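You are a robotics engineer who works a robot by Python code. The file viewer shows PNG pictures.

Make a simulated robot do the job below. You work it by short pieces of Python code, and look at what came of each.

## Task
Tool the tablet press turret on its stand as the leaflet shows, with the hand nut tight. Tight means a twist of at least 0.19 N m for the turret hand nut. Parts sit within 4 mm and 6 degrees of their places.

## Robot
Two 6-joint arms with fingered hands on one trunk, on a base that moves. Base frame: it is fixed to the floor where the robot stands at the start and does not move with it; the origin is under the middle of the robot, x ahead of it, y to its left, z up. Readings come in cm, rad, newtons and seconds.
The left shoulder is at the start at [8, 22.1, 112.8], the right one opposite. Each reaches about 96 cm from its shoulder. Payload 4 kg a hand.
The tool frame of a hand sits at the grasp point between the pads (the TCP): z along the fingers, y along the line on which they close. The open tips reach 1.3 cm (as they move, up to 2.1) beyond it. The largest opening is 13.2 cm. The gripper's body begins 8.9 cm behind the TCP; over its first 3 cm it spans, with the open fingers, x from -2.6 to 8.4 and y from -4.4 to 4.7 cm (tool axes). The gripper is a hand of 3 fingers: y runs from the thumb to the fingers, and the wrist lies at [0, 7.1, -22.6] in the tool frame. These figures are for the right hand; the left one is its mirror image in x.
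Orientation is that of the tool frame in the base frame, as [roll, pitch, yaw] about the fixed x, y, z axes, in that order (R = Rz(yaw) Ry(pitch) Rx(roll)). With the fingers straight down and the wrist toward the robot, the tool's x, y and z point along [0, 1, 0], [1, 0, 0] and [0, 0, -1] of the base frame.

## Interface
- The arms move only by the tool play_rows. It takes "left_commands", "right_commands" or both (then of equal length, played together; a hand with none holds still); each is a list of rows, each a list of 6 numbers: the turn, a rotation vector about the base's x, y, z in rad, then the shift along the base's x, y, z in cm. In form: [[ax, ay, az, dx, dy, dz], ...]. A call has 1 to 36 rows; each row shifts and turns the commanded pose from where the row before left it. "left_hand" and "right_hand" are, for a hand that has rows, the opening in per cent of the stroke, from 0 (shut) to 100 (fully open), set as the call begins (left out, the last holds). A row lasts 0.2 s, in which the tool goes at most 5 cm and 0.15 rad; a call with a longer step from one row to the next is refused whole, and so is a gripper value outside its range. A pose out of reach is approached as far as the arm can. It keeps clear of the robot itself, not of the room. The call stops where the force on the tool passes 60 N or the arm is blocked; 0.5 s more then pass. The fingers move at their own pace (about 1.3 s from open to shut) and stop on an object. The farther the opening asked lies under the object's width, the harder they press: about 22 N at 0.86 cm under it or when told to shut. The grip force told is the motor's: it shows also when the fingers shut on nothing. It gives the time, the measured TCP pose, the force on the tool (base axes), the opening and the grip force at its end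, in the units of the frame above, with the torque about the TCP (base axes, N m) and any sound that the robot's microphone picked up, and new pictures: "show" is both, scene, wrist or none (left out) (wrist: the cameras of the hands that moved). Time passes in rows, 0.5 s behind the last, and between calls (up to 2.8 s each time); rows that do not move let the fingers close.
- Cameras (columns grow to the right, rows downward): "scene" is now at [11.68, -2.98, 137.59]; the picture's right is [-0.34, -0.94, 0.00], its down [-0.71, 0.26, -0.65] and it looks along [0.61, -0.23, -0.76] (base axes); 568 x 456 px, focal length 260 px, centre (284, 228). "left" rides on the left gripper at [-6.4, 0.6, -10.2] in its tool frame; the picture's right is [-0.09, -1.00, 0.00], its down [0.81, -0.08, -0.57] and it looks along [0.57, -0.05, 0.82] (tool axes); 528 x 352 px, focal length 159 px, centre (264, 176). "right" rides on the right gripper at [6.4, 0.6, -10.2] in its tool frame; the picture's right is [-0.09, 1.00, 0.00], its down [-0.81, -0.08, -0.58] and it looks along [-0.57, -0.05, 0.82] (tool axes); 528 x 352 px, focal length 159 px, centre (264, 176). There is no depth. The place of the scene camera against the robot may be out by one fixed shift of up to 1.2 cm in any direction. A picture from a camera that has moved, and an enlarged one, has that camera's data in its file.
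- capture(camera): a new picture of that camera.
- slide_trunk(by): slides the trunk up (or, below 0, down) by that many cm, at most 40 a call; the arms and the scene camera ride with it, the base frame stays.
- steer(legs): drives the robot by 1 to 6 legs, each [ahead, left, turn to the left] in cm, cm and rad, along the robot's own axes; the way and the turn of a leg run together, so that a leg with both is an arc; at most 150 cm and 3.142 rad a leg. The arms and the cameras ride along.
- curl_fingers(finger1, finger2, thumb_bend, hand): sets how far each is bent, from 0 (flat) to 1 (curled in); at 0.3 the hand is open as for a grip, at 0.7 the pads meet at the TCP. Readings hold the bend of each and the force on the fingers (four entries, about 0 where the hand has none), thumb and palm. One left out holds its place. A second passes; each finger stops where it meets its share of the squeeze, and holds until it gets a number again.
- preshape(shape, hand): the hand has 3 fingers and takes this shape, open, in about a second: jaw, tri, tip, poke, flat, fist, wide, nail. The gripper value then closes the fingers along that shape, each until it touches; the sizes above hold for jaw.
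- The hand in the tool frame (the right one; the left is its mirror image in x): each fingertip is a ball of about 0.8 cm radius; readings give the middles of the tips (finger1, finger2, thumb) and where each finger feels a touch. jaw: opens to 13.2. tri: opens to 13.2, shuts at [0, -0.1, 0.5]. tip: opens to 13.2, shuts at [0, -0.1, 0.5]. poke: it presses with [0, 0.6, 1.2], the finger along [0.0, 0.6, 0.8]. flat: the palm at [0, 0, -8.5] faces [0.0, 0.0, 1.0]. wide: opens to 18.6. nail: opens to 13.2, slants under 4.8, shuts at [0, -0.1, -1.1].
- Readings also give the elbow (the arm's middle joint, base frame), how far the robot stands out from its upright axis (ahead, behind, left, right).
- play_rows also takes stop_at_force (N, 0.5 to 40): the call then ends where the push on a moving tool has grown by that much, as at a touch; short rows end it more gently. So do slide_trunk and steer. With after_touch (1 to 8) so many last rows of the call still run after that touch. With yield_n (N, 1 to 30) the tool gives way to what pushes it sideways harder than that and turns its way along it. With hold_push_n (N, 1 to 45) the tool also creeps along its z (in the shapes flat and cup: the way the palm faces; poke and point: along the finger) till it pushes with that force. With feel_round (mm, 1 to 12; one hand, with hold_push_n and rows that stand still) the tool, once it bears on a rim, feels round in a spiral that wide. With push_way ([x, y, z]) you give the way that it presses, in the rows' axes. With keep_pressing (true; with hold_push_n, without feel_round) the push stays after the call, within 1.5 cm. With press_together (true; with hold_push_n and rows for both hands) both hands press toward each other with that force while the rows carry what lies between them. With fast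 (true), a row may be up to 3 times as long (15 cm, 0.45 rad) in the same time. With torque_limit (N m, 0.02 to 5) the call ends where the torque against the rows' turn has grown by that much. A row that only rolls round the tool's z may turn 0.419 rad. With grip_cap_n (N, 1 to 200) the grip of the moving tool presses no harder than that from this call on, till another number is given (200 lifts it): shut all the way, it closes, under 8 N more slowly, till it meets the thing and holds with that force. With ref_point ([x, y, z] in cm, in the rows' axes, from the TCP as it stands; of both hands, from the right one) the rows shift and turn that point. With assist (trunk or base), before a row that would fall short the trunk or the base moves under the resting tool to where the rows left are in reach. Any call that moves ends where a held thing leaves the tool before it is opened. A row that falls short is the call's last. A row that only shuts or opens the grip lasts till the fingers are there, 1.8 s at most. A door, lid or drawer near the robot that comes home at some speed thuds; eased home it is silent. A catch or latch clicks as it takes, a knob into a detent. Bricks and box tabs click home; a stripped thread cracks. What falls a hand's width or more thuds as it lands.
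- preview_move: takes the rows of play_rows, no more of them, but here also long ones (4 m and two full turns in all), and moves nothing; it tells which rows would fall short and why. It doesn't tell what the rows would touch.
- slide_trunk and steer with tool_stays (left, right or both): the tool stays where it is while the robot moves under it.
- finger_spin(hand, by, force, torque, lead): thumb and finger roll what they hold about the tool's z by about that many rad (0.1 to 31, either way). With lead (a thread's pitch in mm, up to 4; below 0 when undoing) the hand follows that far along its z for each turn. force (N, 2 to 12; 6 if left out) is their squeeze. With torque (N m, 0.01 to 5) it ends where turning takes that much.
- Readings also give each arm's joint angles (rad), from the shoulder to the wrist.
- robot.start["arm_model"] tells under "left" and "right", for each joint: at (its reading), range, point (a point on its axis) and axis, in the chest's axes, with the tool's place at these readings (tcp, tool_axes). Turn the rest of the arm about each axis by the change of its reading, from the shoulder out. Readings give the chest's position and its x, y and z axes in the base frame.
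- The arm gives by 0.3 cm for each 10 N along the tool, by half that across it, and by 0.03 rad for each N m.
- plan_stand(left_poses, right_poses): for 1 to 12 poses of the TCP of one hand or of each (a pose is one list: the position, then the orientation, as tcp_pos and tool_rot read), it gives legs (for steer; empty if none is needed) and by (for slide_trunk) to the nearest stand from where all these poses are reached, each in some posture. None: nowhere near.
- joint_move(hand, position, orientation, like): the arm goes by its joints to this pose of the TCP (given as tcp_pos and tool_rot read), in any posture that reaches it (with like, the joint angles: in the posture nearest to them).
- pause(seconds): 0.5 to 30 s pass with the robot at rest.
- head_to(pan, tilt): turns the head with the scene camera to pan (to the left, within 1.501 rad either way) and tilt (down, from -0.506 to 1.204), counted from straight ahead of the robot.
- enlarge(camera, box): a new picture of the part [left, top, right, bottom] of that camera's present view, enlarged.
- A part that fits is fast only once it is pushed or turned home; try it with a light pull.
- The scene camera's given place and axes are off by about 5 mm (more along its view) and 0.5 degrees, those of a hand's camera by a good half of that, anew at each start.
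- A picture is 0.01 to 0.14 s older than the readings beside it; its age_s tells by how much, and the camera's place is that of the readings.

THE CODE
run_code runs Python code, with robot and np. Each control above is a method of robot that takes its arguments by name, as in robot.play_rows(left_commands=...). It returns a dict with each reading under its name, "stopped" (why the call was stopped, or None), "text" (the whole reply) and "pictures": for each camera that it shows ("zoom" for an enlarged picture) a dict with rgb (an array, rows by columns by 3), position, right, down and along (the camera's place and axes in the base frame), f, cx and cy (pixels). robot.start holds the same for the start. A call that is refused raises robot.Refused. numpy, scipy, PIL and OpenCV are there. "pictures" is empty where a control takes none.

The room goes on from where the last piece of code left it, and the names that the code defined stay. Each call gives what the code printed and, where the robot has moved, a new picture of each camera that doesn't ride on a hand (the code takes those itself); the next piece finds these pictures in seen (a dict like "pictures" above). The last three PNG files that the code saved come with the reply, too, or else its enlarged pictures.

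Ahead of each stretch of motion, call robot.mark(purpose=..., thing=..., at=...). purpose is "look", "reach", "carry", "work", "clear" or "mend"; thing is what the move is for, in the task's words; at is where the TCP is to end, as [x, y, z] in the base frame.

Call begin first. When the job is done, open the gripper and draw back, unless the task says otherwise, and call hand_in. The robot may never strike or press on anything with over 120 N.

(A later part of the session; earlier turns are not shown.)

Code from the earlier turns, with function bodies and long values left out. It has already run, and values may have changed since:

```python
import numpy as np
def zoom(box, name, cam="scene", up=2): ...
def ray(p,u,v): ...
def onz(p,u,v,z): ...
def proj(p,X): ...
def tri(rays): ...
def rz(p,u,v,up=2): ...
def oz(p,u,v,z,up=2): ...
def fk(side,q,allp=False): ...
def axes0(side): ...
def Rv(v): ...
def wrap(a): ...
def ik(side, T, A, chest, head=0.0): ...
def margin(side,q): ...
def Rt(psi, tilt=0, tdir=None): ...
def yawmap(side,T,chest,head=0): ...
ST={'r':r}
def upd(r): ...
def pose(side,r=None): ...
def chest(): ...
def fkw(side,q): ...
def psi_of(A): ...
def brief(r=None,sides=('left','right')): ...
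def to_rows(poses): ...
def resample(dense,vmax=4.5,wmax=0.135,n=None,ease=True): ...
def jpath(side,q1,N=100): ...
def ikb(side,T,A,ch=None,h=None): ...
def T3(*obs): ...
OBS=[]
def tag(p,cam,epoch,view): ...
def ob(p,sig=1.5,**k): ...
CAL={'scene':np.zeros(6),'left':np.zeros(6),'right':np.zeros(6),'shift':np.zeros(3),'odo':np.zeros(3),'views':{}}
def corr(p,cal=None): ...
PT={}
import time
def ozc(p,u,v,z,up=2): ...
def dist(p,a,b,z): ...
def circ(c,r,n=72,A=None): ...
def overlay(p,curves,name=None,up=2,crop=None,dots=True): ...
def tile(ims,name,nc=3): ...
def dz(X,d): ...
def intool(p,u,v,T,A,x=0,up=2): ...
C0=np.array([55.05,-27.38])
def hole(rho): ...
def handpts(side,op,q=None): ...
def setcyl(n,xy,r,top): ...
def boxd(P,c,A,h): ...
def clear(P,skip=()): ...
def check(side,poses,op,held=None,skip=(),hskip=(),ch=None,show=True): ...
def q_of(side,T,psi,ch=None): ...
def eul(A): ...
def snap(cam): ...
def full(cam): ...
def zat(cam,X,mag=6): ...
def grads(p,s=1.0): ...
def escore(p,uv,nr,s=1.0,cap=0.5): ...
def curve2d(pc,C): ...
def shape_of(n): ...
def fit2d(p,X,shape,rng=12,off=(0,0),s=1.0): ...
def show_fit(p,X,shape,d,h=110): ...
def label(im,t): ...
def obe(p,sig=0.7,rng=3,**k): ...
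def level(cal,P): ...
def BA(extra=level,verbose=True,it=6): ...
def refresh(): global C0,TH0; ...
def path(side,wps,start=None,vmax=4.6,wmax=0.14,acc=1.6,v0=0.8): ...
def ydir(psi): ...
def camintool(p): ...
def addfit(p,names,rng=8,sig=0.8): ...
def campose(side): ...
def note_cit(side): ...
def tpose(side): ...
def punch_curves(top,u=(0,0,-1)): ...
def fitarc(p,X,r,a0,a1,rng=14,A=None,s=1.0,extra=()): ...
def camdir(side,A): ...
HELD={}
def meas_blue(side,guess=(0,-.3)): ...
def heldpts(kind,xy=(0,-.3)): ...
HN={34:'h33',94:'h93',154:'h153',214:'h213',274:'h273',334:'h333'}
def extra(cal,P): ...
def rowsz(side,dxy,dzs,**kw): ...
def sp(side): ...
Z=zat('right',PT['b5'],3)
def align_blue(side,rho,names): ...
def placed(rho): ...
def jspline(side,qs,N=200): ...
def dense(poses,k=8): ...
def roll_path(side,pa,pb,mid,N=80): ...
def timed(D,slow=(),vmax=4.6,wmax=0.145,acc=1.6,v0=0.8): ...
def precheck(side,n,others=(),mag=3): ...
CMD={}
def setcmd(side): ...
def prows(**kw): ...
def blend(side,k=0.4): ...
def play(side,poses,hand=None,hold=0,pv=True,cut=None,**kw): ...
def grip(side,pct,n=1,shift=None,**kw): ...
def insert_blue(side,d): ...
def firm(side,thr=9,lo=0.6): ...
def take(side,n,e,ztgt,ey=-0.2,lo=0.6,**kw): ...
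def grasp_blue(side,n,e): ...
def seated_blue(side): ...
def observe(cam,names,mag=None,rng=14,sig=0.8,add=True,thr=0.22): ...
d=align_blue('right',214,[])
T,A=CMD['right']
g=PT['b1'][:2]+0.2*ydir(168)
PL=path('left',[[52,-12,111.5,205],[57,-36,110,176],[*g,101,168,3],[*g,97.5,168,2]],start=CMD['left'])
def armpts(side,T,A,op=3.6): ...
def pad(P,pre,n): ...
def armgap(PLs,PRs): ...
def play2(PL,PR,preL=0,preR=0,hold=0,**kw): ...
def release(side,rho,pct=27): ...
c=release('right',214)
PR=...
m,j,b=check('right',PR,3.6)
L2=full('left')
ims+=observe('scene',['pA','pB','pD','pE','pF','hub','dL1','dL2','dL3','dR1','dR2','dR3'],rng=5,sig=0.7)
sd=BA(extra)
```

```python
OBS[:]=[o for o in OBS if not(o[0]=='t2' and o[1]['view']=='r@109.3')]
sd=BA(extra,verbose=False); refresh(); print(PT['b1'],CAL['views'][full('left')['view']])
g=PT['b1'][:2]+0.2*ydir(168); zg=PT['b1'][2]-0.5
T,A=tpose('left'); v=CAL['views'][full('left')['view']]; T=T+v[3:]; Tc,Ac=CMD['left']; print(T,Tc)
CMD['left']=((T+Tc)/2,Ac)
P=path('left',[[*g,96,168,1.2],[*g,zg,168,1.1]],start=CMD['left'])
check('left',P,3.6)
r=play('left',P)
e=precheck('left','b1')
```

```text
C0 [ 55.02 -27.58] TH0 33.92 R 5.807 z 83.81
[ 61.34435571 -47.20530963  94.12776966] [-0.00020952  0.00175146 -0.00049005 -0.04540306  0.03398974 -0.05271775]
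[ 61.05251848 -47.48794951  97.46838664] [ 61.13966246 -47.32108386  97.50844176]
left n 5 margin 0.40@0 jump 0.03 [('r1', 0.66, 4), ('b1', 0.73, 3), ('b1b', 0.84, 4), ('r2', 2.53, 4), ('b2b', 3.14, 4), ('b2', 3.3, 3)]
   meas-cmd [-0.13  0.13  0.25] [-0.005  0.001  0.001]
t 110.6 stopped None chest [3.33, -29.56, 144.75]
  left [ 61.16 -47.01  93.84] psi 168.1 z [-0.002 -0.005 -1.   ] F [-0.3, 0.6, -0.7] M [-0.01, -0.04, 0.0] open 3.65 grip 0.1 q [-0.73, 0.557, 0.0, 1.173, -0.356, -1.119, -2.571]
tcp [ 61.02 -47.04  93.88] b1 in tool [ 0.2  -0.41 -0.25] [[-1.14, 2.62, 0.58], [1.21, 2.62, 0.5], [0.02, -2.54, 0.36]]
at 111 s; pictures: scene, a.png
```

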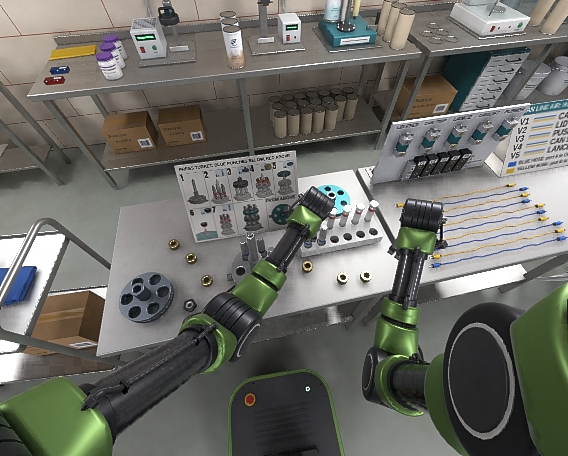

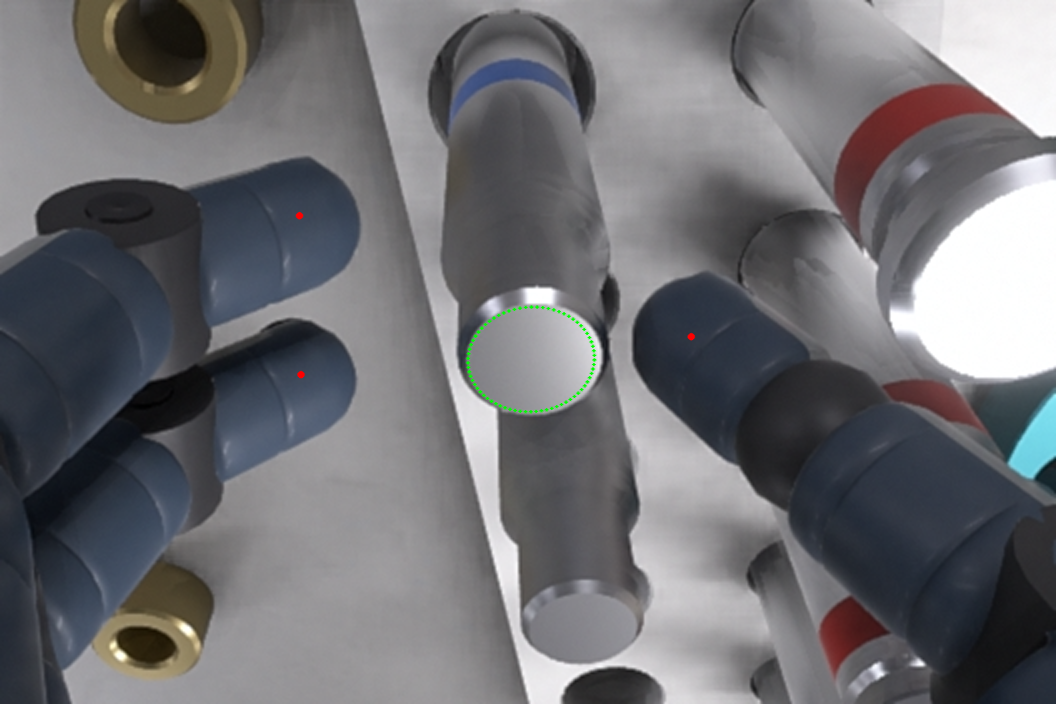

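```python
T,A=grasp_blue('left','b1',e); print(HELD['ztop'])
HELD['low']=np.array([0,-.55,12.1])
g=hole(94)-(Rt(186)@HELD['low'])[:2]
P=path('left',[[T[0],T[1],95.6,168,1.0],[T[0],T[1],98.3,168,1.8],[55.5,-44,99.6,168],[45.5,-36,99.6,172],[43.5,-24,99.4,182],[49,-17,98.8,189],[53.8,-18.2,98.2,188,2.5],[*g,97.75,186,1.6]],start=(T,A))
m,j,b=check('left',P,1.4,heldpts('blue'),hskip=('rack','table')); assert m>0.05 and min(v[0] for k,v in b.items() if k!='h:stand')>0.9
robot.mark(purpose="carry", thing="blue punch", at=[*g,94.4])
r=play('left',P,hold=1); print(r['left_fingertips'],r['left_finger forces'])
d=align_blue('left',94,['h153','dL1','dL2'])
```

```text
meas-cmd [0.08 0.15 0.19] [0.006 0.001 0.   ]
t 112.5 stopped None chest [3.31, -29.55, 144.75]
  left [ 61.28 -47.24  93.48] psi 168.0 z [-0.001  0.005 -1.   ] F [0.2, -0.4, -1.4] M [0.02, 0.0, 0.01] open 1.1 grip 15.3 q [-0.733, 0.569, 0.0, 1.145, -0.367, -1.112, -2.566]
  tips [[-1.2, 0.78, 0.48], [1.24, 0.77, 0.5], [0.07, -1.84, 0.31]] ff [3.2, 3.0, 0.0, 0.0, 6.7, 0.0]
   meas-cmd [0.08 0.15 0.12] [0.007 0.002 0.001]
  wait [7.0, 7.0, 0.0, 0.0, 13.7, 0.1] 1.18
-0.5337209303676033
left n 20 margin 0.26@16 jump 0.18 [('h:stand', 0.55, 19), ('r1', 1.31, 0), ('h:collar', 2.0, 19), ('h:b2b', 2.05, 0), ('hex', 2.26, 19), ('h:b2', 2.37, 0)]
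   meas-cmd [ 0.32 -0.14  0.05] [ 0.005  0.004 -0.   ]
t 117.4 stopped None chest [3.28, -29.44, 144.75]
  left [ 54.27 -21.77  97.84] psi 186.0 z [-0.004  0.006 -1.   ] F [0.1, 0.1, -5.6] M [-0.04, 0.05, 0.0] open 1.1 grip 22.3 q [-0.41, 0.098, 0.0, 1.965, -0.323, -1.44, -2.698]
[[-1.21, 0.7, 0.5], [1.24, 0.77, 0.5], [0.11, -1.66, 0.34]] [11.4, 11.6, 0.0, 0.0, 18.8, 0.1]
view [ 0.001  0.002  0.    -0.089  0.05   0.008]
top in tool [-0.11 -0.02 -0.53] head in tool [ 0.08 -0.41 12.09]
hole - head [-0.14  0.17 -1.89]
at 117 s; pictures: scene, a.png, b.png
```

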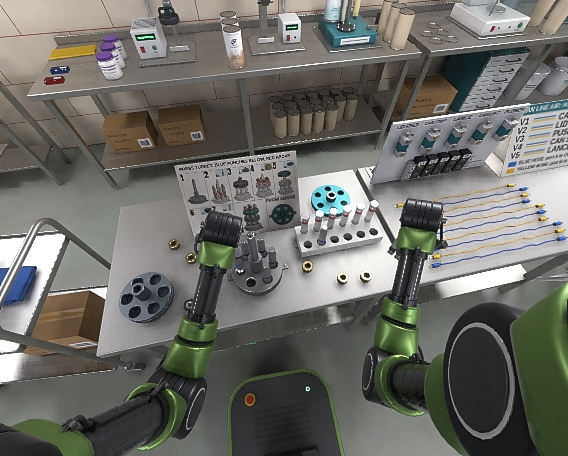

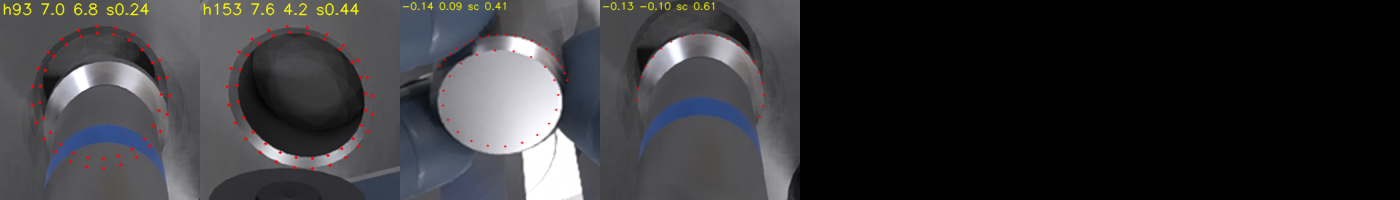

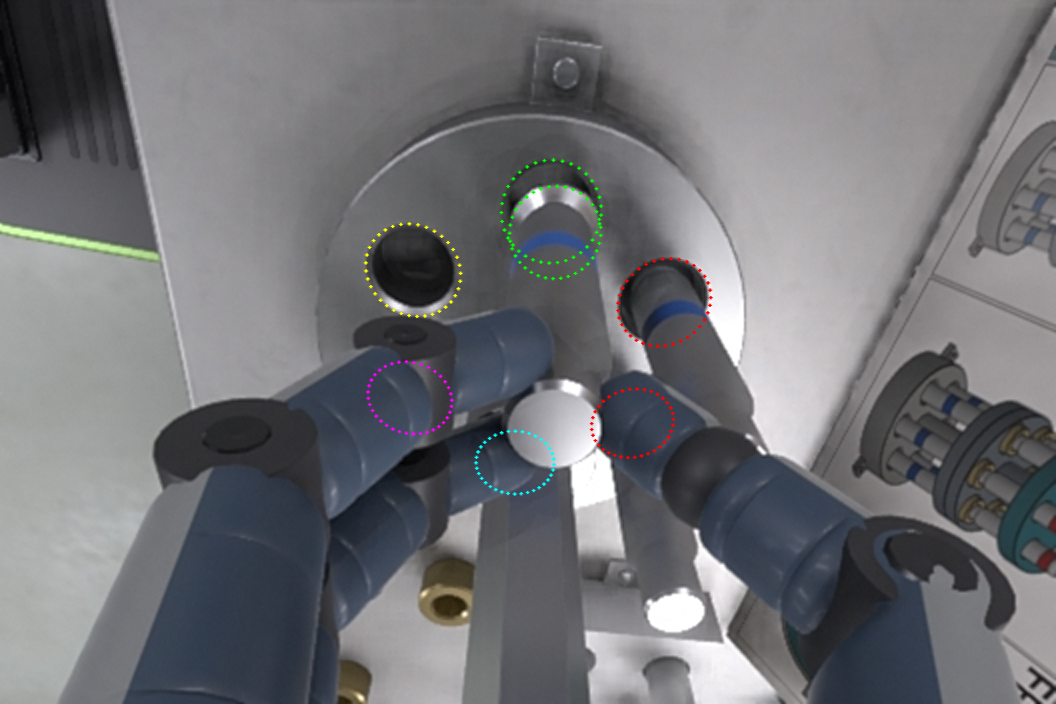

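```python
def seated_blue(side):
    T,A=tpose(side); ztop=T[2]-HELD['ztop']-(PT['h33'][2]-83.71); print('top at %.2f'%ztop); assert 94.3<ztop<95.15 and ST['r'][side+'_wrist_force'][2]>-4.6
r=insert_blue('left',d); seated_blue('left'); placed(94)
c=release('left',94)
g=PT['b2'][:2]+0.2*ydir(168); zg=PT['b2'][2]-0.5
P1=path('left',[[*c,95.5,186,.7],[*c,96.7,186,1.2],[52,-18.5,98.4,186],[46,-20,98.6,182],[45,-32,98.6,174],[53,-44,98.6,168],[*g,96.8,168,2.2],[*g,zg,168,1.1]],start=CMD['left'])
m,j,b=check('left',P1,3.6); assert m>0.05 and min(v[0] for k,v in b.items() if k[:3]!='B94')>0.5
robot.mark(purpose="reach", thing="blue punch", at=[*g,zg])
r=play('left',P1)
e=precheck('left','b2')
```

```text
t 120.7 stopped stopped in row 14 (left hand): the force on the tool changed by as much as was asked; the commanded pose now lies on the row's line, as far along as the tool got chest [3.26, -29.43, 144.74]
  left [ 54.14 -21.5   94.48] psi 185.9 z [-0.003  0.004 -1.   ] F [0.8, -0.3, -2.6] M [0.01, -0.02, -0.01] open 1.17 grip 22.4 q [-0.401, 0.059, 0.0, 1.904, -0.323, -1.342, -2.672]
  ff [13.1, 13.5, 0.0, 0.0, 21.3, 0.0] tips [[-1.26, 0.64, 0.43], [1.32, 0.69, 0.44], [0.11, -1.66, 0.34]] 17
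top at 94.82
   meas-cmd [-0.07 -0.07 -0.04] [ 0.    -0.     0.001]
t 122.3 stopped None chest [3.33, -29.5, 144.65]
  left [ 54.17 -21.47  94.42] psi 185.9 z [-0.003  0.004 -1.   ] F [0.6, 0.1, 1.4] M [0.01, 0.03, 0.0] open 3.66 grip 0.0 q [-0.403, 0.059, 0.0, 1.904, -0.325, -1.34, -2.67]
  tips [[-1.14, 2.53, 0.51], [1.2, 2.59, 0.51], [0.0, -2.77, 0.44]] ff [0.1, 0.0, 0.1, 0.1, 0.1, 0.0]
left n 22 margin 0.25@5 jump 0.15 [('B94', 0.52, 0), ('r2', 0.64, 21), ('B94b', 0.66, 0), ('b2', 0.74, 21), ('b2b', 0.86, 21), ('hex', 1.65, 2)]
   meas-cmd [-0.21 -0.09  0.01] [-0.003 -0.003  0.002]
t 127.3 stopped None chest [3.41, -29.54, 144.68]
  left [ 61.31 -52.5   93.71] psi 168.1 z [ 0.003 -0.003 -1.   ] F [-0.3, 0.6, 0.0] M [-0.01, 0.0, 0.02] open 3.65 grip 0.2 q [-0.796, 0.693, 0.0, 0.932, -0.421, -1.045, -2.456]
tcp [ 61.29 -52.43  93.66] b2 in tool [-0.11 -0.46 -0.49] [[-1.14, 2.53, 0.51], [1.2, 2.59, 0.51], [0.0, -2.77, 0.44]]
at 127 s; pictures: scene, a.png
```

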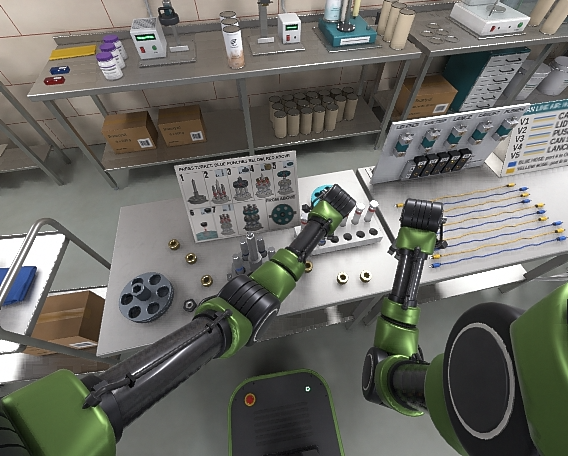

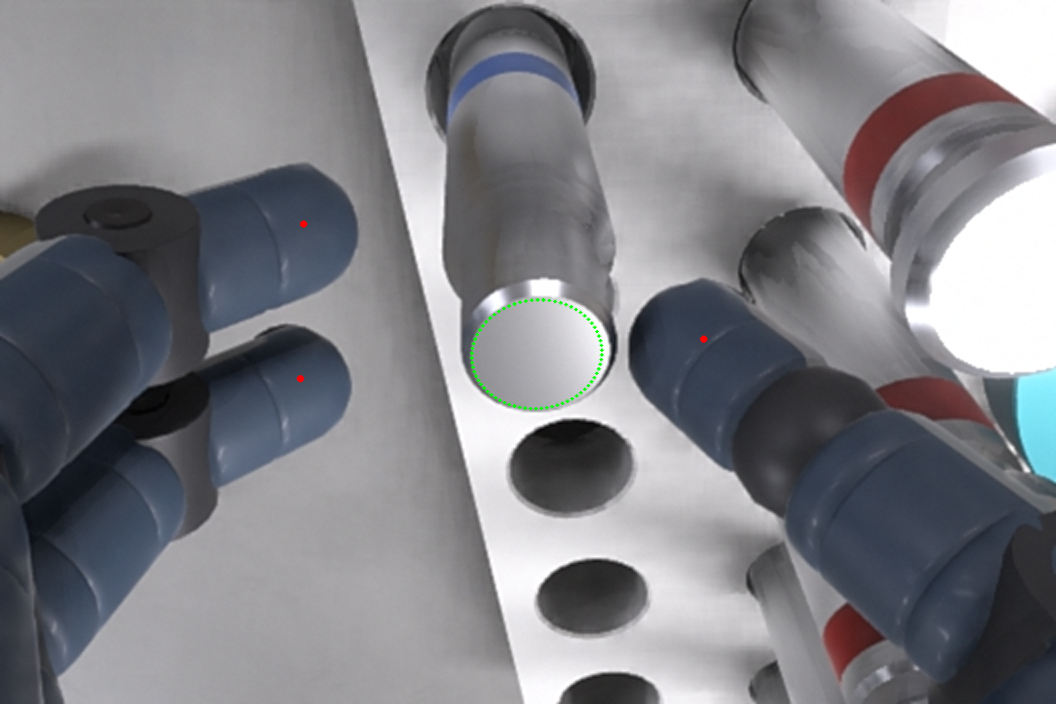

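```python
T,A=grasp_blue('left','b2',e); print(HELD['ztop'])
HELD['low']=np.array([0,-.5,12.1])
g=hole(154)-(Rt(229)@HELD['low'])[:2]
P=path('left',[[T[0],T[1],95.6,168,1.0],[T[0],T[1],98.3,168,1.8],[54,-47,99.5,172],[45,-36,99,192],[44.6,-27,98.3,215,3.5],[*g,97.75,229,1.6]],start=(T,A))
m,j,b=check('left',P,1.4,heldpts('blue'),hskip=('rack','table')); assert m>0.05 and min(v[0] for k,v in b.items() if k!='h:stand')>0.9
robot.mark(purpose="carry", thing="blue punch", at=[*g,94.4])
r=play('left',P,hold=1); print(r['left_fingertips'],r['left_finger forces'])
d=align_blue('left',154,['dL1','nut'])
```

```text
meas-cmd [-0.22 -0.08 -0.18] [-0.001  0.001  0.001]
t 129.3 stopped None chest [3.42, -29.55, 144.68]
  left [ 61.54 -52.33  93.53] psi 168.1 z [ 0.002 -0.    -1.   ] F [0.0, 0.8, -0.1] M [0.02, 0.02, 0.02] open 1.35 grip 19.2 q [-0.794, 0.7, 0.0, 0.916, -0.421, -1.038, -2.456]
  tips [[-1.19, 0.7, 0.48], [1.17, 0.66, 0.42], [0.09, -1.9, 0.32]] ff [6.2, 3.8, 0.0, 0.0, 9.5, 0.0]
-0.6794987211461995
left n 20 margin 0.15@19 jump 0.21 [('h:stand', 0.55, 19), ('r2', 1.37, 0), ('h:collar', 2.05, 19), ('hex', 2.1, 19), ('thread', 2.23, 19), ('h:B214b', 2.32, 11)]
   meas-cmd [-0.2  -0.1  -0.06] [0.008 0.001 0.002]
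t 134.4 stopped None chest [3.31, -29.47, 144.69]
  left [ 49.33 -25.54  97.79] psi 229.1 z [ 0.001  0.008 -1.   ] F [-0.6, -0.3, -5.5] M [-0.04, 0.01, -0.01] open 1.29 grip 21.5 q [-0.62, 0.14, 0.0, 1.904, -0.74, -1.868, -1.963]
[[-1.23, 0.61, 0.51], [1.21, 0.46, 0.4], [-0.01, -1.9, 0.32]] [12.9, 9.6, 0.0, 0.0, 19.1, 0.0]
view [ 0.001 -0.    -0.001  0.02   0.021 -0.005]
top in tool [-0.19 -0.26 -0.68] head in tool [-0.04 -0.8  11.94]
hole - head [ 0.05 -0.27 -1.94]
at 134 s; pictures: scene, a.png, b.png
```

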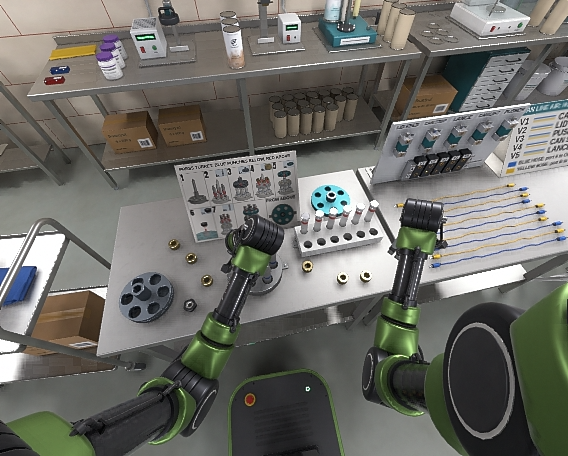

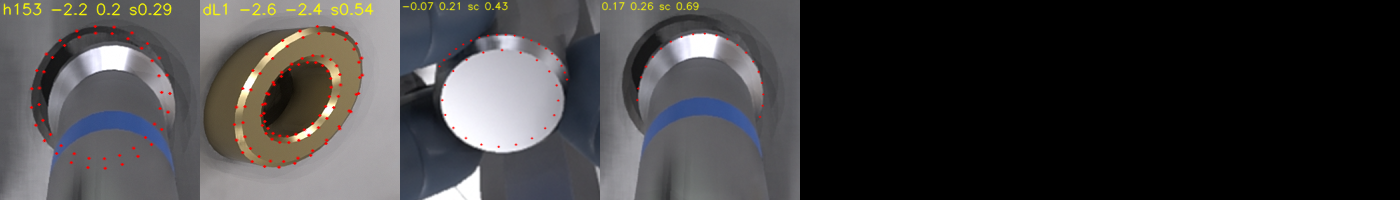

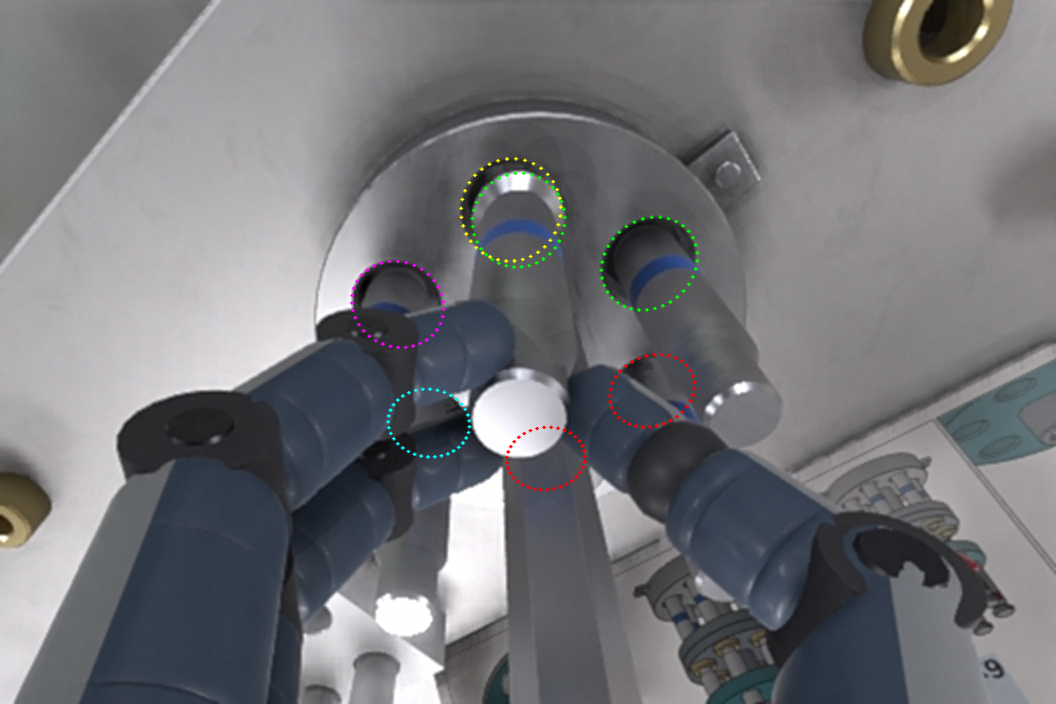

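```python
r=insert_blue('left',d); seated_blue('left'); placed(154)
c=release('left',154)
HUB=PT['hub'].copy(); setcyl('dt',HUB,8.2,HUB[2]-5.5); setcyl('dthub',HUB,2.12,HUB[2])
g=HUB[:2]+0.2*ydir(240)
P1=path('left',[[*c,95.5,229,.7],[*c,96.7,229,1.2],[47.5,-19,98.5,230],[49.5,0,97,238],[*g,92.5,240,2.5]],start=CMD['left'])
m,j,b=check('left',P1,3.6); assert m>0.05 and min(v[0] for k,v in b.items() if k[:4]!='B154')>0.5
robot.mark(purpose="reach", thing="die table", at=[*g,HUB[2]-1.0])
r=play('left',P1)
ims=observe('left',['pA','pB','pC','pD','pE','pF','hub','nut','dL1'],rng=14,sig=1.0)
tile(ims,'a.png',5)
Zs=zat('scene',PT['collar']); overlay(Zs,[circ([*hole(k),94.9],.8,24) for k in HN],'b.png')
for ch in (None,[3.3,-29.5,150]):
  for T,psi in [([*g,88],240),([51,0,102],226),([53,-10,112],205),([54,-16,116],192),([*C0,116],180),([*C0,100],180),([70.5,3.2,82],210)]: print(ch,np.round(T,1),psi,q_of('left',T,psi,ch))
```

```text
t 137.5 stopped stopped in row 13 (left hand): the force on the tool changed by as much as was asked; the commanded pose now lies on the row's line, as far along as the tool got chest [3.32, -29.47, 144.68]
  left [ 49.5  -25.87  94.51] psi 229.1 z [ 0.001  0.008 -1.   ] F [0.6, -1.2, -2.9] M [-0.01, 0.0, -0.02] open 1.29 grip 21.6 q [-0.625, 0.119, 0.0, 1.831, -0.724, -1.799, -1.894]
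  ff [14.1, 9.2, 0.0, 0.0, 19.8, 0.0] tips [[-1.23, 0.61, 0.51], [1.21, 0.46, 0.4], [-0.01, -1.9, 0.32]] 17
top at 94.98
   meas-cmd [ 0.01 -0.07  0.04] [-0.009  0.001  0.001]
t 139.1 stopped None chest [3.26, -29.48, 144.69]
  left [ 49.5  -25.91  94.48] psi 229.1 z [-0.004 -0.001 -1.   ] F [-0.4, 0.8, -0.1] M [0.01, -0.03, 0.01] open 3.69 grip 0.1 q [-0.62, 0.119, 0.0, 1.831, -0.716, -1.796, -1.894]
  tips [[-1.26, 2.5, 0.49], [1.26, 2.57, 0.53], [0.04, -2.66, 0.4]] ff [0.0, 0.1, 0.0, 0.0, 0.2, 0.1]
left n 16 margin 0.16@4 jump 0.13 [('B154', 0.12, 0), ('B154b', 0.45, 0), ('B214', 0.8, 0), ('B214b', 1.0, 0), ('hex', 1.11, 0), ('B94', 1.35, 1)]
   meas-cmd [-0.12  0.15  0.14] [-0.006 -0.001 -0.001]
t 142.7 stopped None chest [3.28, -29.43, 144.64]
  left [50.48 10.07 92.67] psi 239.8 z [-0.001 -0.006 -1.   ] F [0.3, -0.8, -0.6] M [-0.01, -0.01, 0.01] open 3.63 grip 0.0 q [0.3, 0.009, 0.0, 1.909, -0.45, -1.382, -2.44]
None [50.6 10.  88. ] 240 ([0.29, -0.0, 0.0, 1.78, -0.48, -1.26, -2.37], 0.63)
None [ 51   0 102] 226 ([0.06, 0.05, 0.0, 2.16, -0.45, -1.64, -2.57], 0.37)
None [ 53 -10 112] 205 ([-0.16, 0.25, 0.0, 2.26, -0.39, -1.88, -2.79], 0.13)
None [ 54 -16 116] 192 ([-0.28, 0.37, 0.0, 2.24, -0.33, -1.95, -2.88], 0.06)
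None [ 55.  -27.6 116. ] 180 ([-0.51, 0.45, 0.0, 2.09, -0.33, -1.89, -2.85], 0.12)
None [ 55.  -27.6 100. ] 180 ([-0.51, 0.19, 0.0, 1.91, -0.31, -1.47, -2.71], 0.29)
None [70.5  3.2 82. ] 210 ([0.12, 0.48, 0.0, 0.95, -0.35, -0.8, -2.58], 0.42)
[3.3, -29.5, 150] [50.6 10.  88. ] 240 ([0.3, -0.01, 0.0, 1.63, -0.5, -1.13, -2.29], 0.71)
[3.3, -29.5, 150] [ 51   0 102] 226 ([0.06, -0.02, 0.0, 2.06, -0.45, -1.49, -2.5], 0.51)
[3.3, -29.5, 150] [ 53 -10 112] 205 ([-0.16, 0.14, 0.0, 2.2, -0.37, -1.72, -2.73], 0.28)
[3.3, -29.5, 150] [ 54 -16 116] 192 ([-0.28, 0.25, 0.0, 2.2, -0.31, -1.8, -2.83], 0.17)
[3.3, -29.5, 150] [ 55.  -27.6 116. ] 180 ([-0.5, 0.35, 0.0, 2.05, -0.32, -1.75, -2.81], 0.2)
[3.3, -29.5, 150] [ 55.  -27.6 100. ] 180 ([-0.5, 0.14, 0.0, 1.81, -0.32, -1.33, -2.67], 0.33)
[3.3, -29.5, 150] [70.5  3.2 82. ] 210 ([0.12, 0.58, 0.0, 0.62, -0.46, -0.58, -2.44], 0.56)
at 143 s; pictures: scene, a.png, b.png
```

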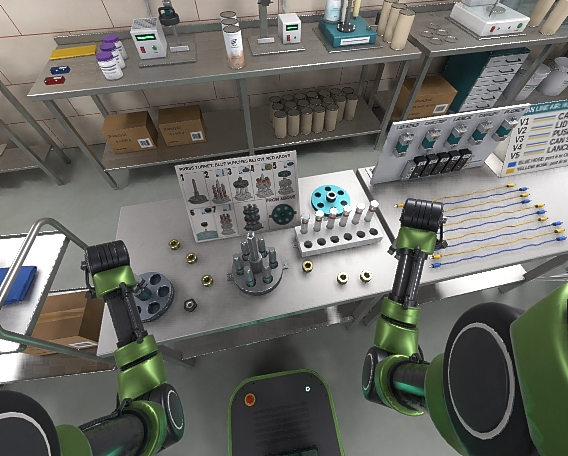

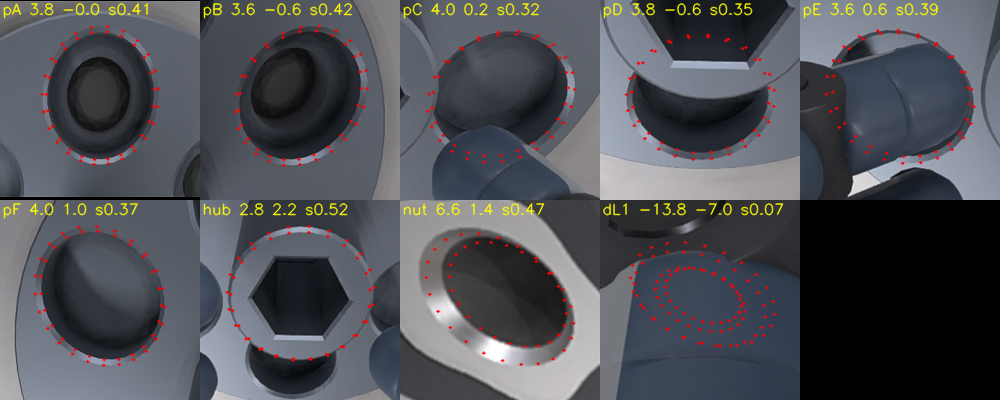

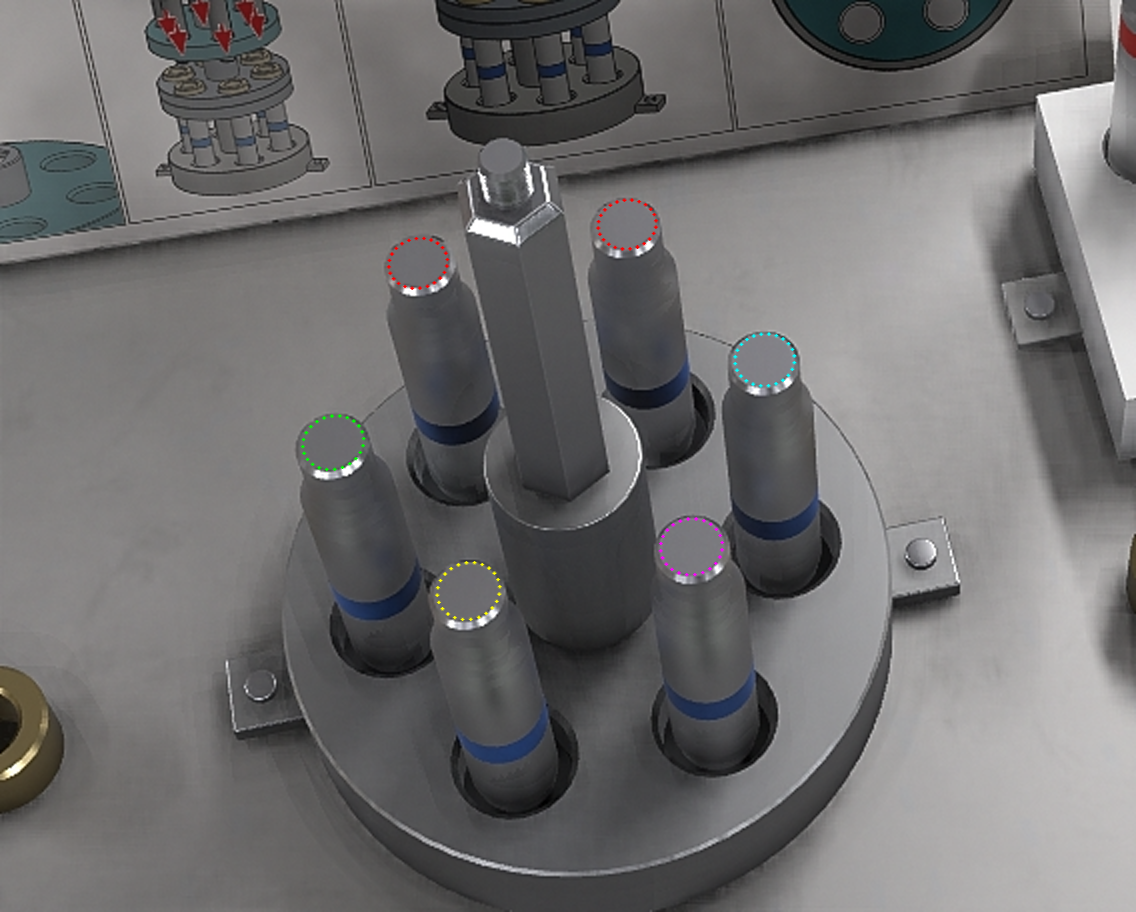

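```python
sd=BA(extra,verbose=False); refresh(); HUB=PT['hub'].copy(); print(HUB, CAL['views'][full('left')['view']].round(3))
PK=['pC','pB','pA','pF','pE','pD']
H=np.array([PT[n] for n in PK]); c=H.mean(0); w=((H[:,0]-c[0]+1j*(H[:,1]-c[1]))*np.exp(-1j*np.pi/3*np.arange(6))).mean(); print('pockets',c.round(2),np.degrees(np.angle(w)),abs(w))
setcyl('dt',HUB,8.2,HUB[2]-5.5); setcyl('dthub',HUB,2.12,HUB[2])
g=HUB[:2]+0.15*ydir(240)
P=path('left',[[*g,91.6,240,.3],[*g,HUB[2]-0.95,240,1.0]],start=CMD['left'],v0=.25)
print(to_rows(P)[:,5].round(2)); check('left',P,6.4)
r=play('left',P,hand=49)
e=precheck('left','hub',mag=2)
```

```text
C0 [ 55.02 -27.59] TH0 33.90 R 5.804 z 83.82
[50.65711296 10.20107281 89.27986189] [-0.001 -0.    -0.001 -0.03  -0.026  0.004]
pockets [50.66 10.2  83.62] 34.09551924135945 5.799409160743064
[-0.29 -0.29 -0.29 -0.66 -0.98 -0.98 -0.73]
left n 8 margin 0.57@0 jump 0.03 [('dthub', 0.98, 6), ('dt', 3.2, 7), ('table', 6.72, 7), ('nut', 9.12, 7), ('dL1', 14.03, 7), ('dL2', 14.89, 7)]
   meas-cmd [ 0.1   0.06 -0.09] [-0.006  0.    -0.002]
t 144.7 stopped None chest [3.28, -29.42, 144.64]
  left [50.66 10.1  88.18] psi 239.8 z [-0.    -0.004 -1.   ] F [-0.3, 0.1, -0.5] M [0.0, -0.02, 0.01] open 6.43 grip 0.0 q [0.297, -0.007, 0.0, 1.796, -0.466, -1.269, -2.379]
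tcp [50.68 10.13 88.24] hub in tool [ 0.11 -0.14 -1.04] [[-1.22, 4.0, 0.45], [1.19, 4.0, 0.41], [0.04, -4.06, 0.4]]
at 145 s; pictures: scene, a.png
```

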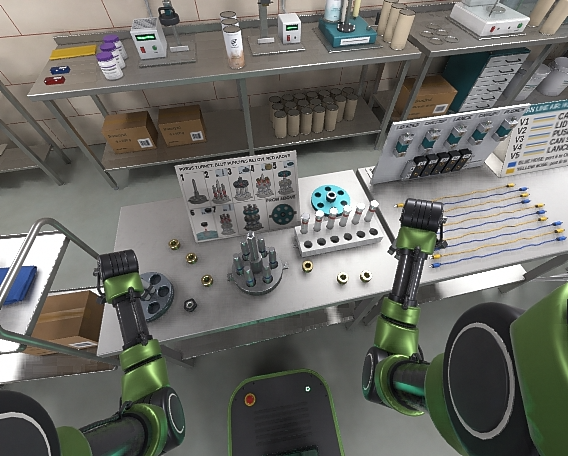

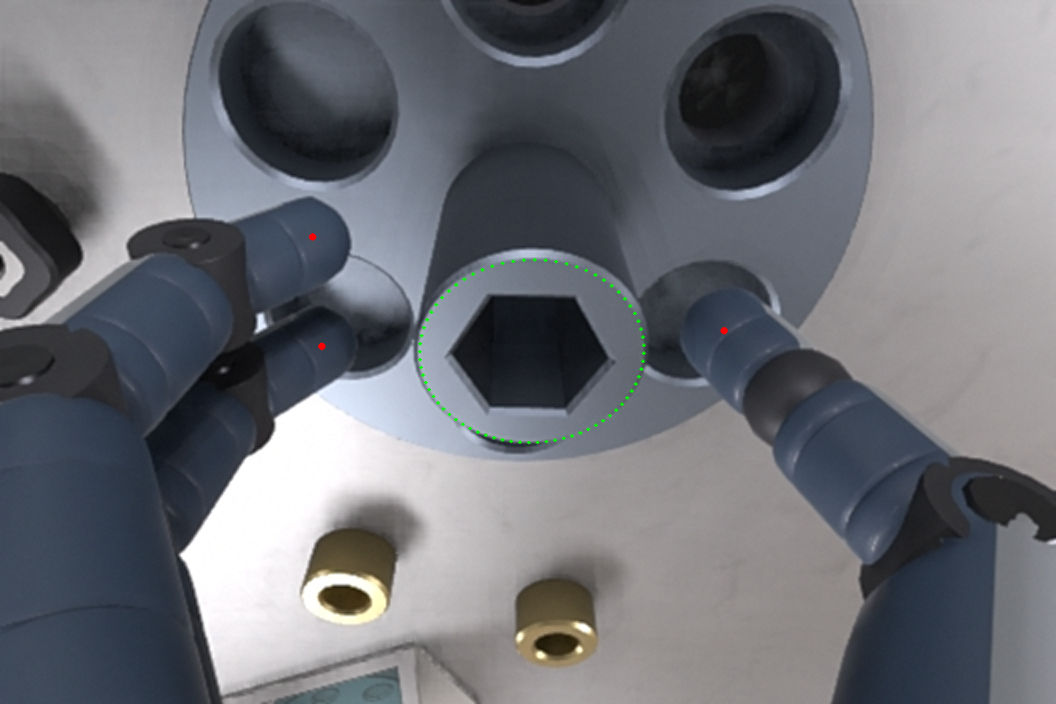

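```python
r=grip('left',0,n=5); r=firm('left',thr=15,lo=3)
T,A=CMD['left']
robot.mark(purpose="carry", thing="die table", at=[*C0,99.6])
r=prows(left_commands=[[0,0,0,0,0,z] for z in (.2,.3,.4,.5,.5,.3,0,0)]); brief(sides=['left']); print(r['left_mean force'],r['left_fingertips'],r['left_finger forces'])
T,A=tpose('left')
Z=zat('left',T+[0,0,-3],1.6); overlay(Z,[circ(dz(PT[n],2.0),2.1,36) for n in PK]+[circ(dz(HUB,2.0),2.0)],'a.png')
Zs=zat('scene',dz(HUB,-3)); overlay(Zs,[circ(dz(PT[n],2.0),2.1,36) for n in PK],'b.png')
```

```text
meas-cmd [ 0.07  0.01 -0.08] [-0.005  0.001 -0.002]
t 146.9 stopped None chest [3.29, -29.42, 144.64]
  left [50.67 10.07 88.15] psi 239.8 z [-0.001 -0.006 -1.   ] F [0.2, -0.5, 0.6] M [-0.04, 0.01, -0.01] open 3.5 grip 15.3 q [0.298, -0.007, 0.0, 1.794, -0.464, -1.269, -2.381]
  tips [[-1.18, 2.23, 0.5], [1.2, 2.25, 0.57], [0.0, -2.88, 0.29]] ff [6.8, 8.2, 0.0, 0.0, 14.1, 0.0]
   meas-cmd [-0.05 -0.06 -0.17] [-0.003 -0.    -0.003]
  wait [6.8, 8.2, 0.0, 0.1, 14.1, 0.1] 3.45
   meas-cmd [-0.04 -0.06 -0.17] [-0.003 -0.    -0.003]
  wait [6.8, 8.2, 0.1, 0.0, 14.1, 0.1] 3.45
   meas-cmd [-0.04 -0.05 -0.17] [-0.003 -0.    -0.003]
  wait [6.8, 8.2, 0.0, 0.1, 14.1, 0.1] 3.45
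Traceback (most recent call last):
  File "code58", line 2, in <module>
    r=grip('left',0,n=5); r=firm('left',thr=15,lo=3)
                            ~~~~^^^^^^^^^^^^^^^^^^^^
  File "code45", line 8, in firm
    raise RuntimeError('no firm grip')
RuntimeError: no firm grip
at 148 s; pictures: scene
```

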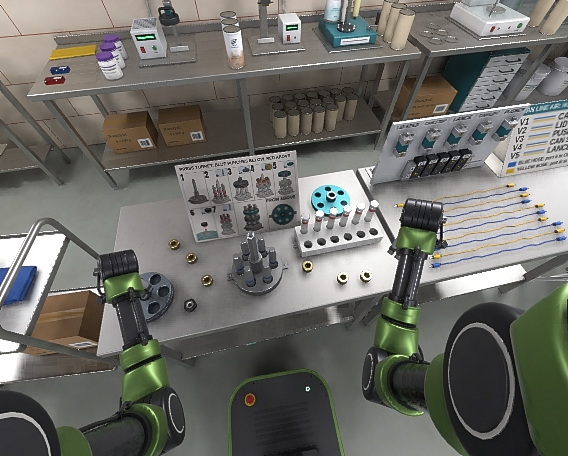

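```python
robot.mark(purpose="carry", thing="die table", at=[*C0,99.6])
r=prows(left_commands=[[0,0,0,0,0,z] for z in (.15,.2,.3,.4,.4,.3,0,0,0)]); brief(sides=['left']); print(r['left_mean force'],r['left_fingertips'],r['left_finger forces'],r.get('left_touch'))
T,A=tpose('left'); lift=T[2]-88.2; print(lift)
Z=zat('left',T+[0,0,-3],1.6); overlay(Z,[circ(dz(PT[n],lift),2.1,36) for n in PK]+[circ(dz(HUB,lift),2.0)],'a.png')
Zs=zat('scene',dz(HUB,-3)); overlay(Zs,[circ(dz(PT[n],lift),2.1,36) for n in PK],'b.png')
```

```text
meas-cmd [-0.19  0.05 -0.63] [-0.008  0.    -0.002]
t 150.3 stopped None chest [3.36, -29.16, 144.79]
  left [50.64 10.05 89.4 ] psi 239.7 z [-0.001 -0.011 -1.   ] F [-0.1, -0.1, -14.0] M [-0.17, -0.03, -0.02] open 2.86 grip 21.8 q [0.3, -0.003, 0.0, 1.831, -0.456, -1.302, -2.398]
[-0.49, -0.14, -13.68] [[-1.18, 2.06, 0.55], [1.24, 1.33, 0.38], [0.0, -2.41, 0.3]] [11.6, 7.3, 0.0, 0.0, 16.1, 0.0] [[-1.13, 1.84, 0.52], [0.72, 1.19, 1.25], [-0.15, -2.08, 0.31]]
1.2164861652973684
at 150 s; pictures: scene, a.png, b.png
```

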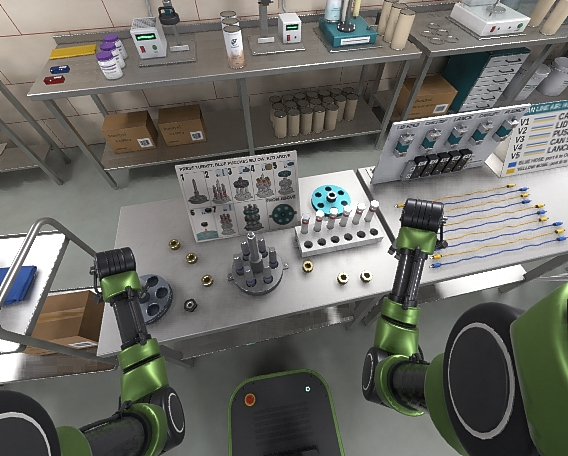

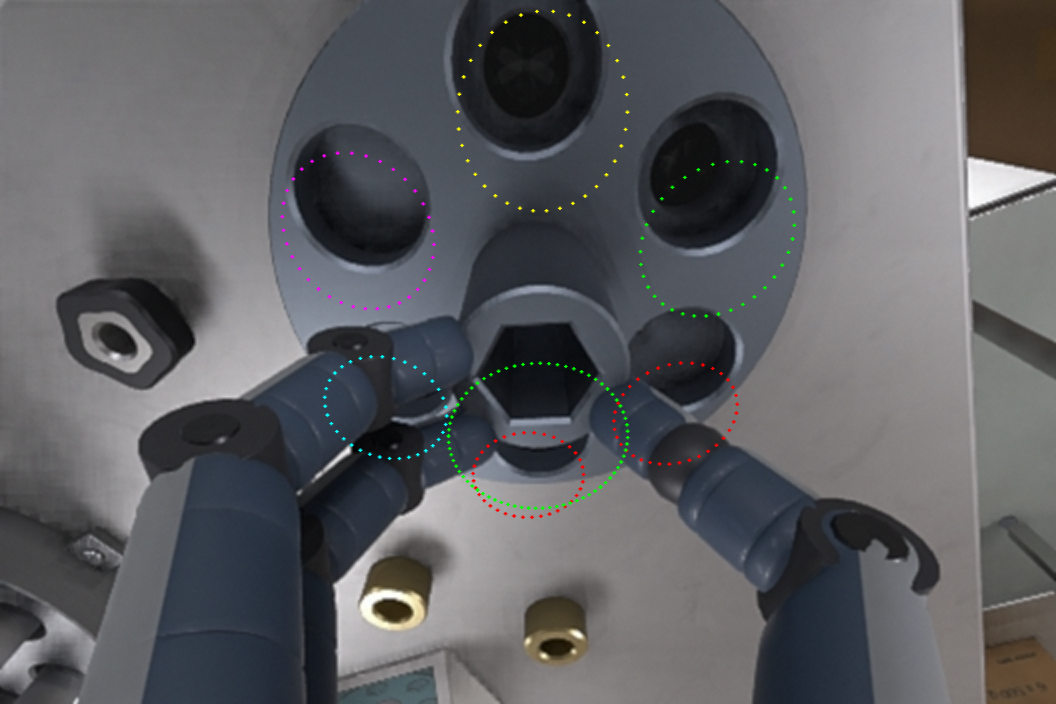

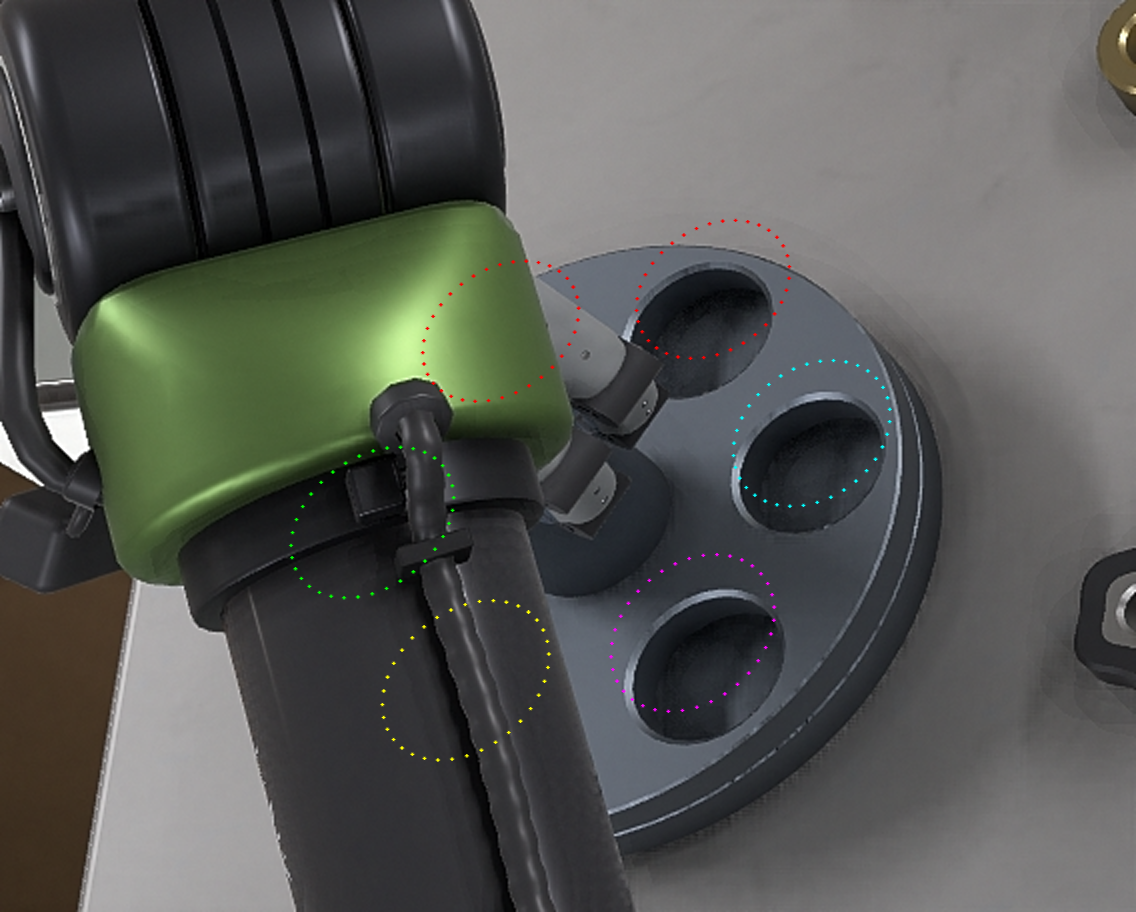

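```python
def dt_curves(pos,A,th,kind='dt'):
    """pos: middle of the disc's top face; A: tilt; th: pocket angle (deg)"""
    out=[]
    for k in range(6):
        a=np.radians(th+60*k); c=np.array([5.8*np.cos(a),5.8*np.sin(a),0])
        if kind=='dt': out+=[circ(c,2.1,40),circ(c+[0,0,-.15],1.96,40)]
        else: out+=[circ(c,1.52,40),circ(c+[0,0,-.2],1.33,40)]
    if kind=='dt': out+=[circ([0,0,5.65],2.0,48),circ([0,0,-.15],8.17,160)]
    else: out+=[circ([0,0,HT],2.0,48),circ([0,0,-.15],8.4,160)]
    return [C@A.T+pos for C in out]
def fit_disc(pics,x0,kind='dt',free=(0,1,2,3,4,5),scales=(6,3,1.5,1.0),masks=None):
    from scipy.optimize import minimize
    x=np.array(x0,float); pcs=[corr(p) for p in pics]; sc=np.array([1,1,1,.12,.12,8.]); free=list(free)
    def score(x,s):
        t=0
        for p,pc in zip(pics,pcs):
            cs=[curve2d(pc,C) for C in dt_curves(x[:3],Rv([x[3],x[4],0]),x[5],kind)]
            t+=escore(p,np.concatenate([c[0] for c in cs]),np.concatenate([c[1] for c in cs]),s,cap=0.5/s**.5).mean()
        return t
    for s in scales:
        def f(v): y=x.copy(); y[free]+=v*sc[free]; return -score(y,s)
        n=len(free); res=minimize(f,np.zeros(n),method='Nelder-Mead',options=dict(initial_simplex=np.r_[np.zeros((1,n)),np.eye(n)*0.04*s],xatol=2e-3,fatol=1e-5,maxfev=500))
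        x[free]+=res.x*sc[free]
    return x,-res.fun
def show_disc(pics,x,kind='dt',names=('a.png','b.png','c.png')):
    for p,n in zip(pics,names): overlay(p,[np.concatenate(dt_curves(x[:3],Rv([x[3],x[4],0]),x[5],kind))],n)
ob0=[((715,172),(None)),]
X=tri([rz(corr(Z),358,195),rz(corr(Zs),704,667)]); print('pF',X,PT['pF'])
x0=np.r_[X[0]-(PT['pF']-dz(HUB,-5.65)),0,0,34.1]
t=time.time(); x,s=fit_disc([Z,Zs],x0); print(x.round(3),s,time.time()-t,dz(HUB,-5.65))
show_disc([Z,Zs],x)
```

```text
pF (array([45.12109733,  7.09123796, 83.65478284]), [0.14502324952630705, 0.14502324952631873]) [45.85248076  6.94296392 83.61562463]
[49.863 10.684 83.453 -0.02  -0.011 38.502] 0.6013176161378055 9.391176700592041 [50.65711296 10.20107281 83.62986189]
at 150 s; pictures: a.png, b.png
```

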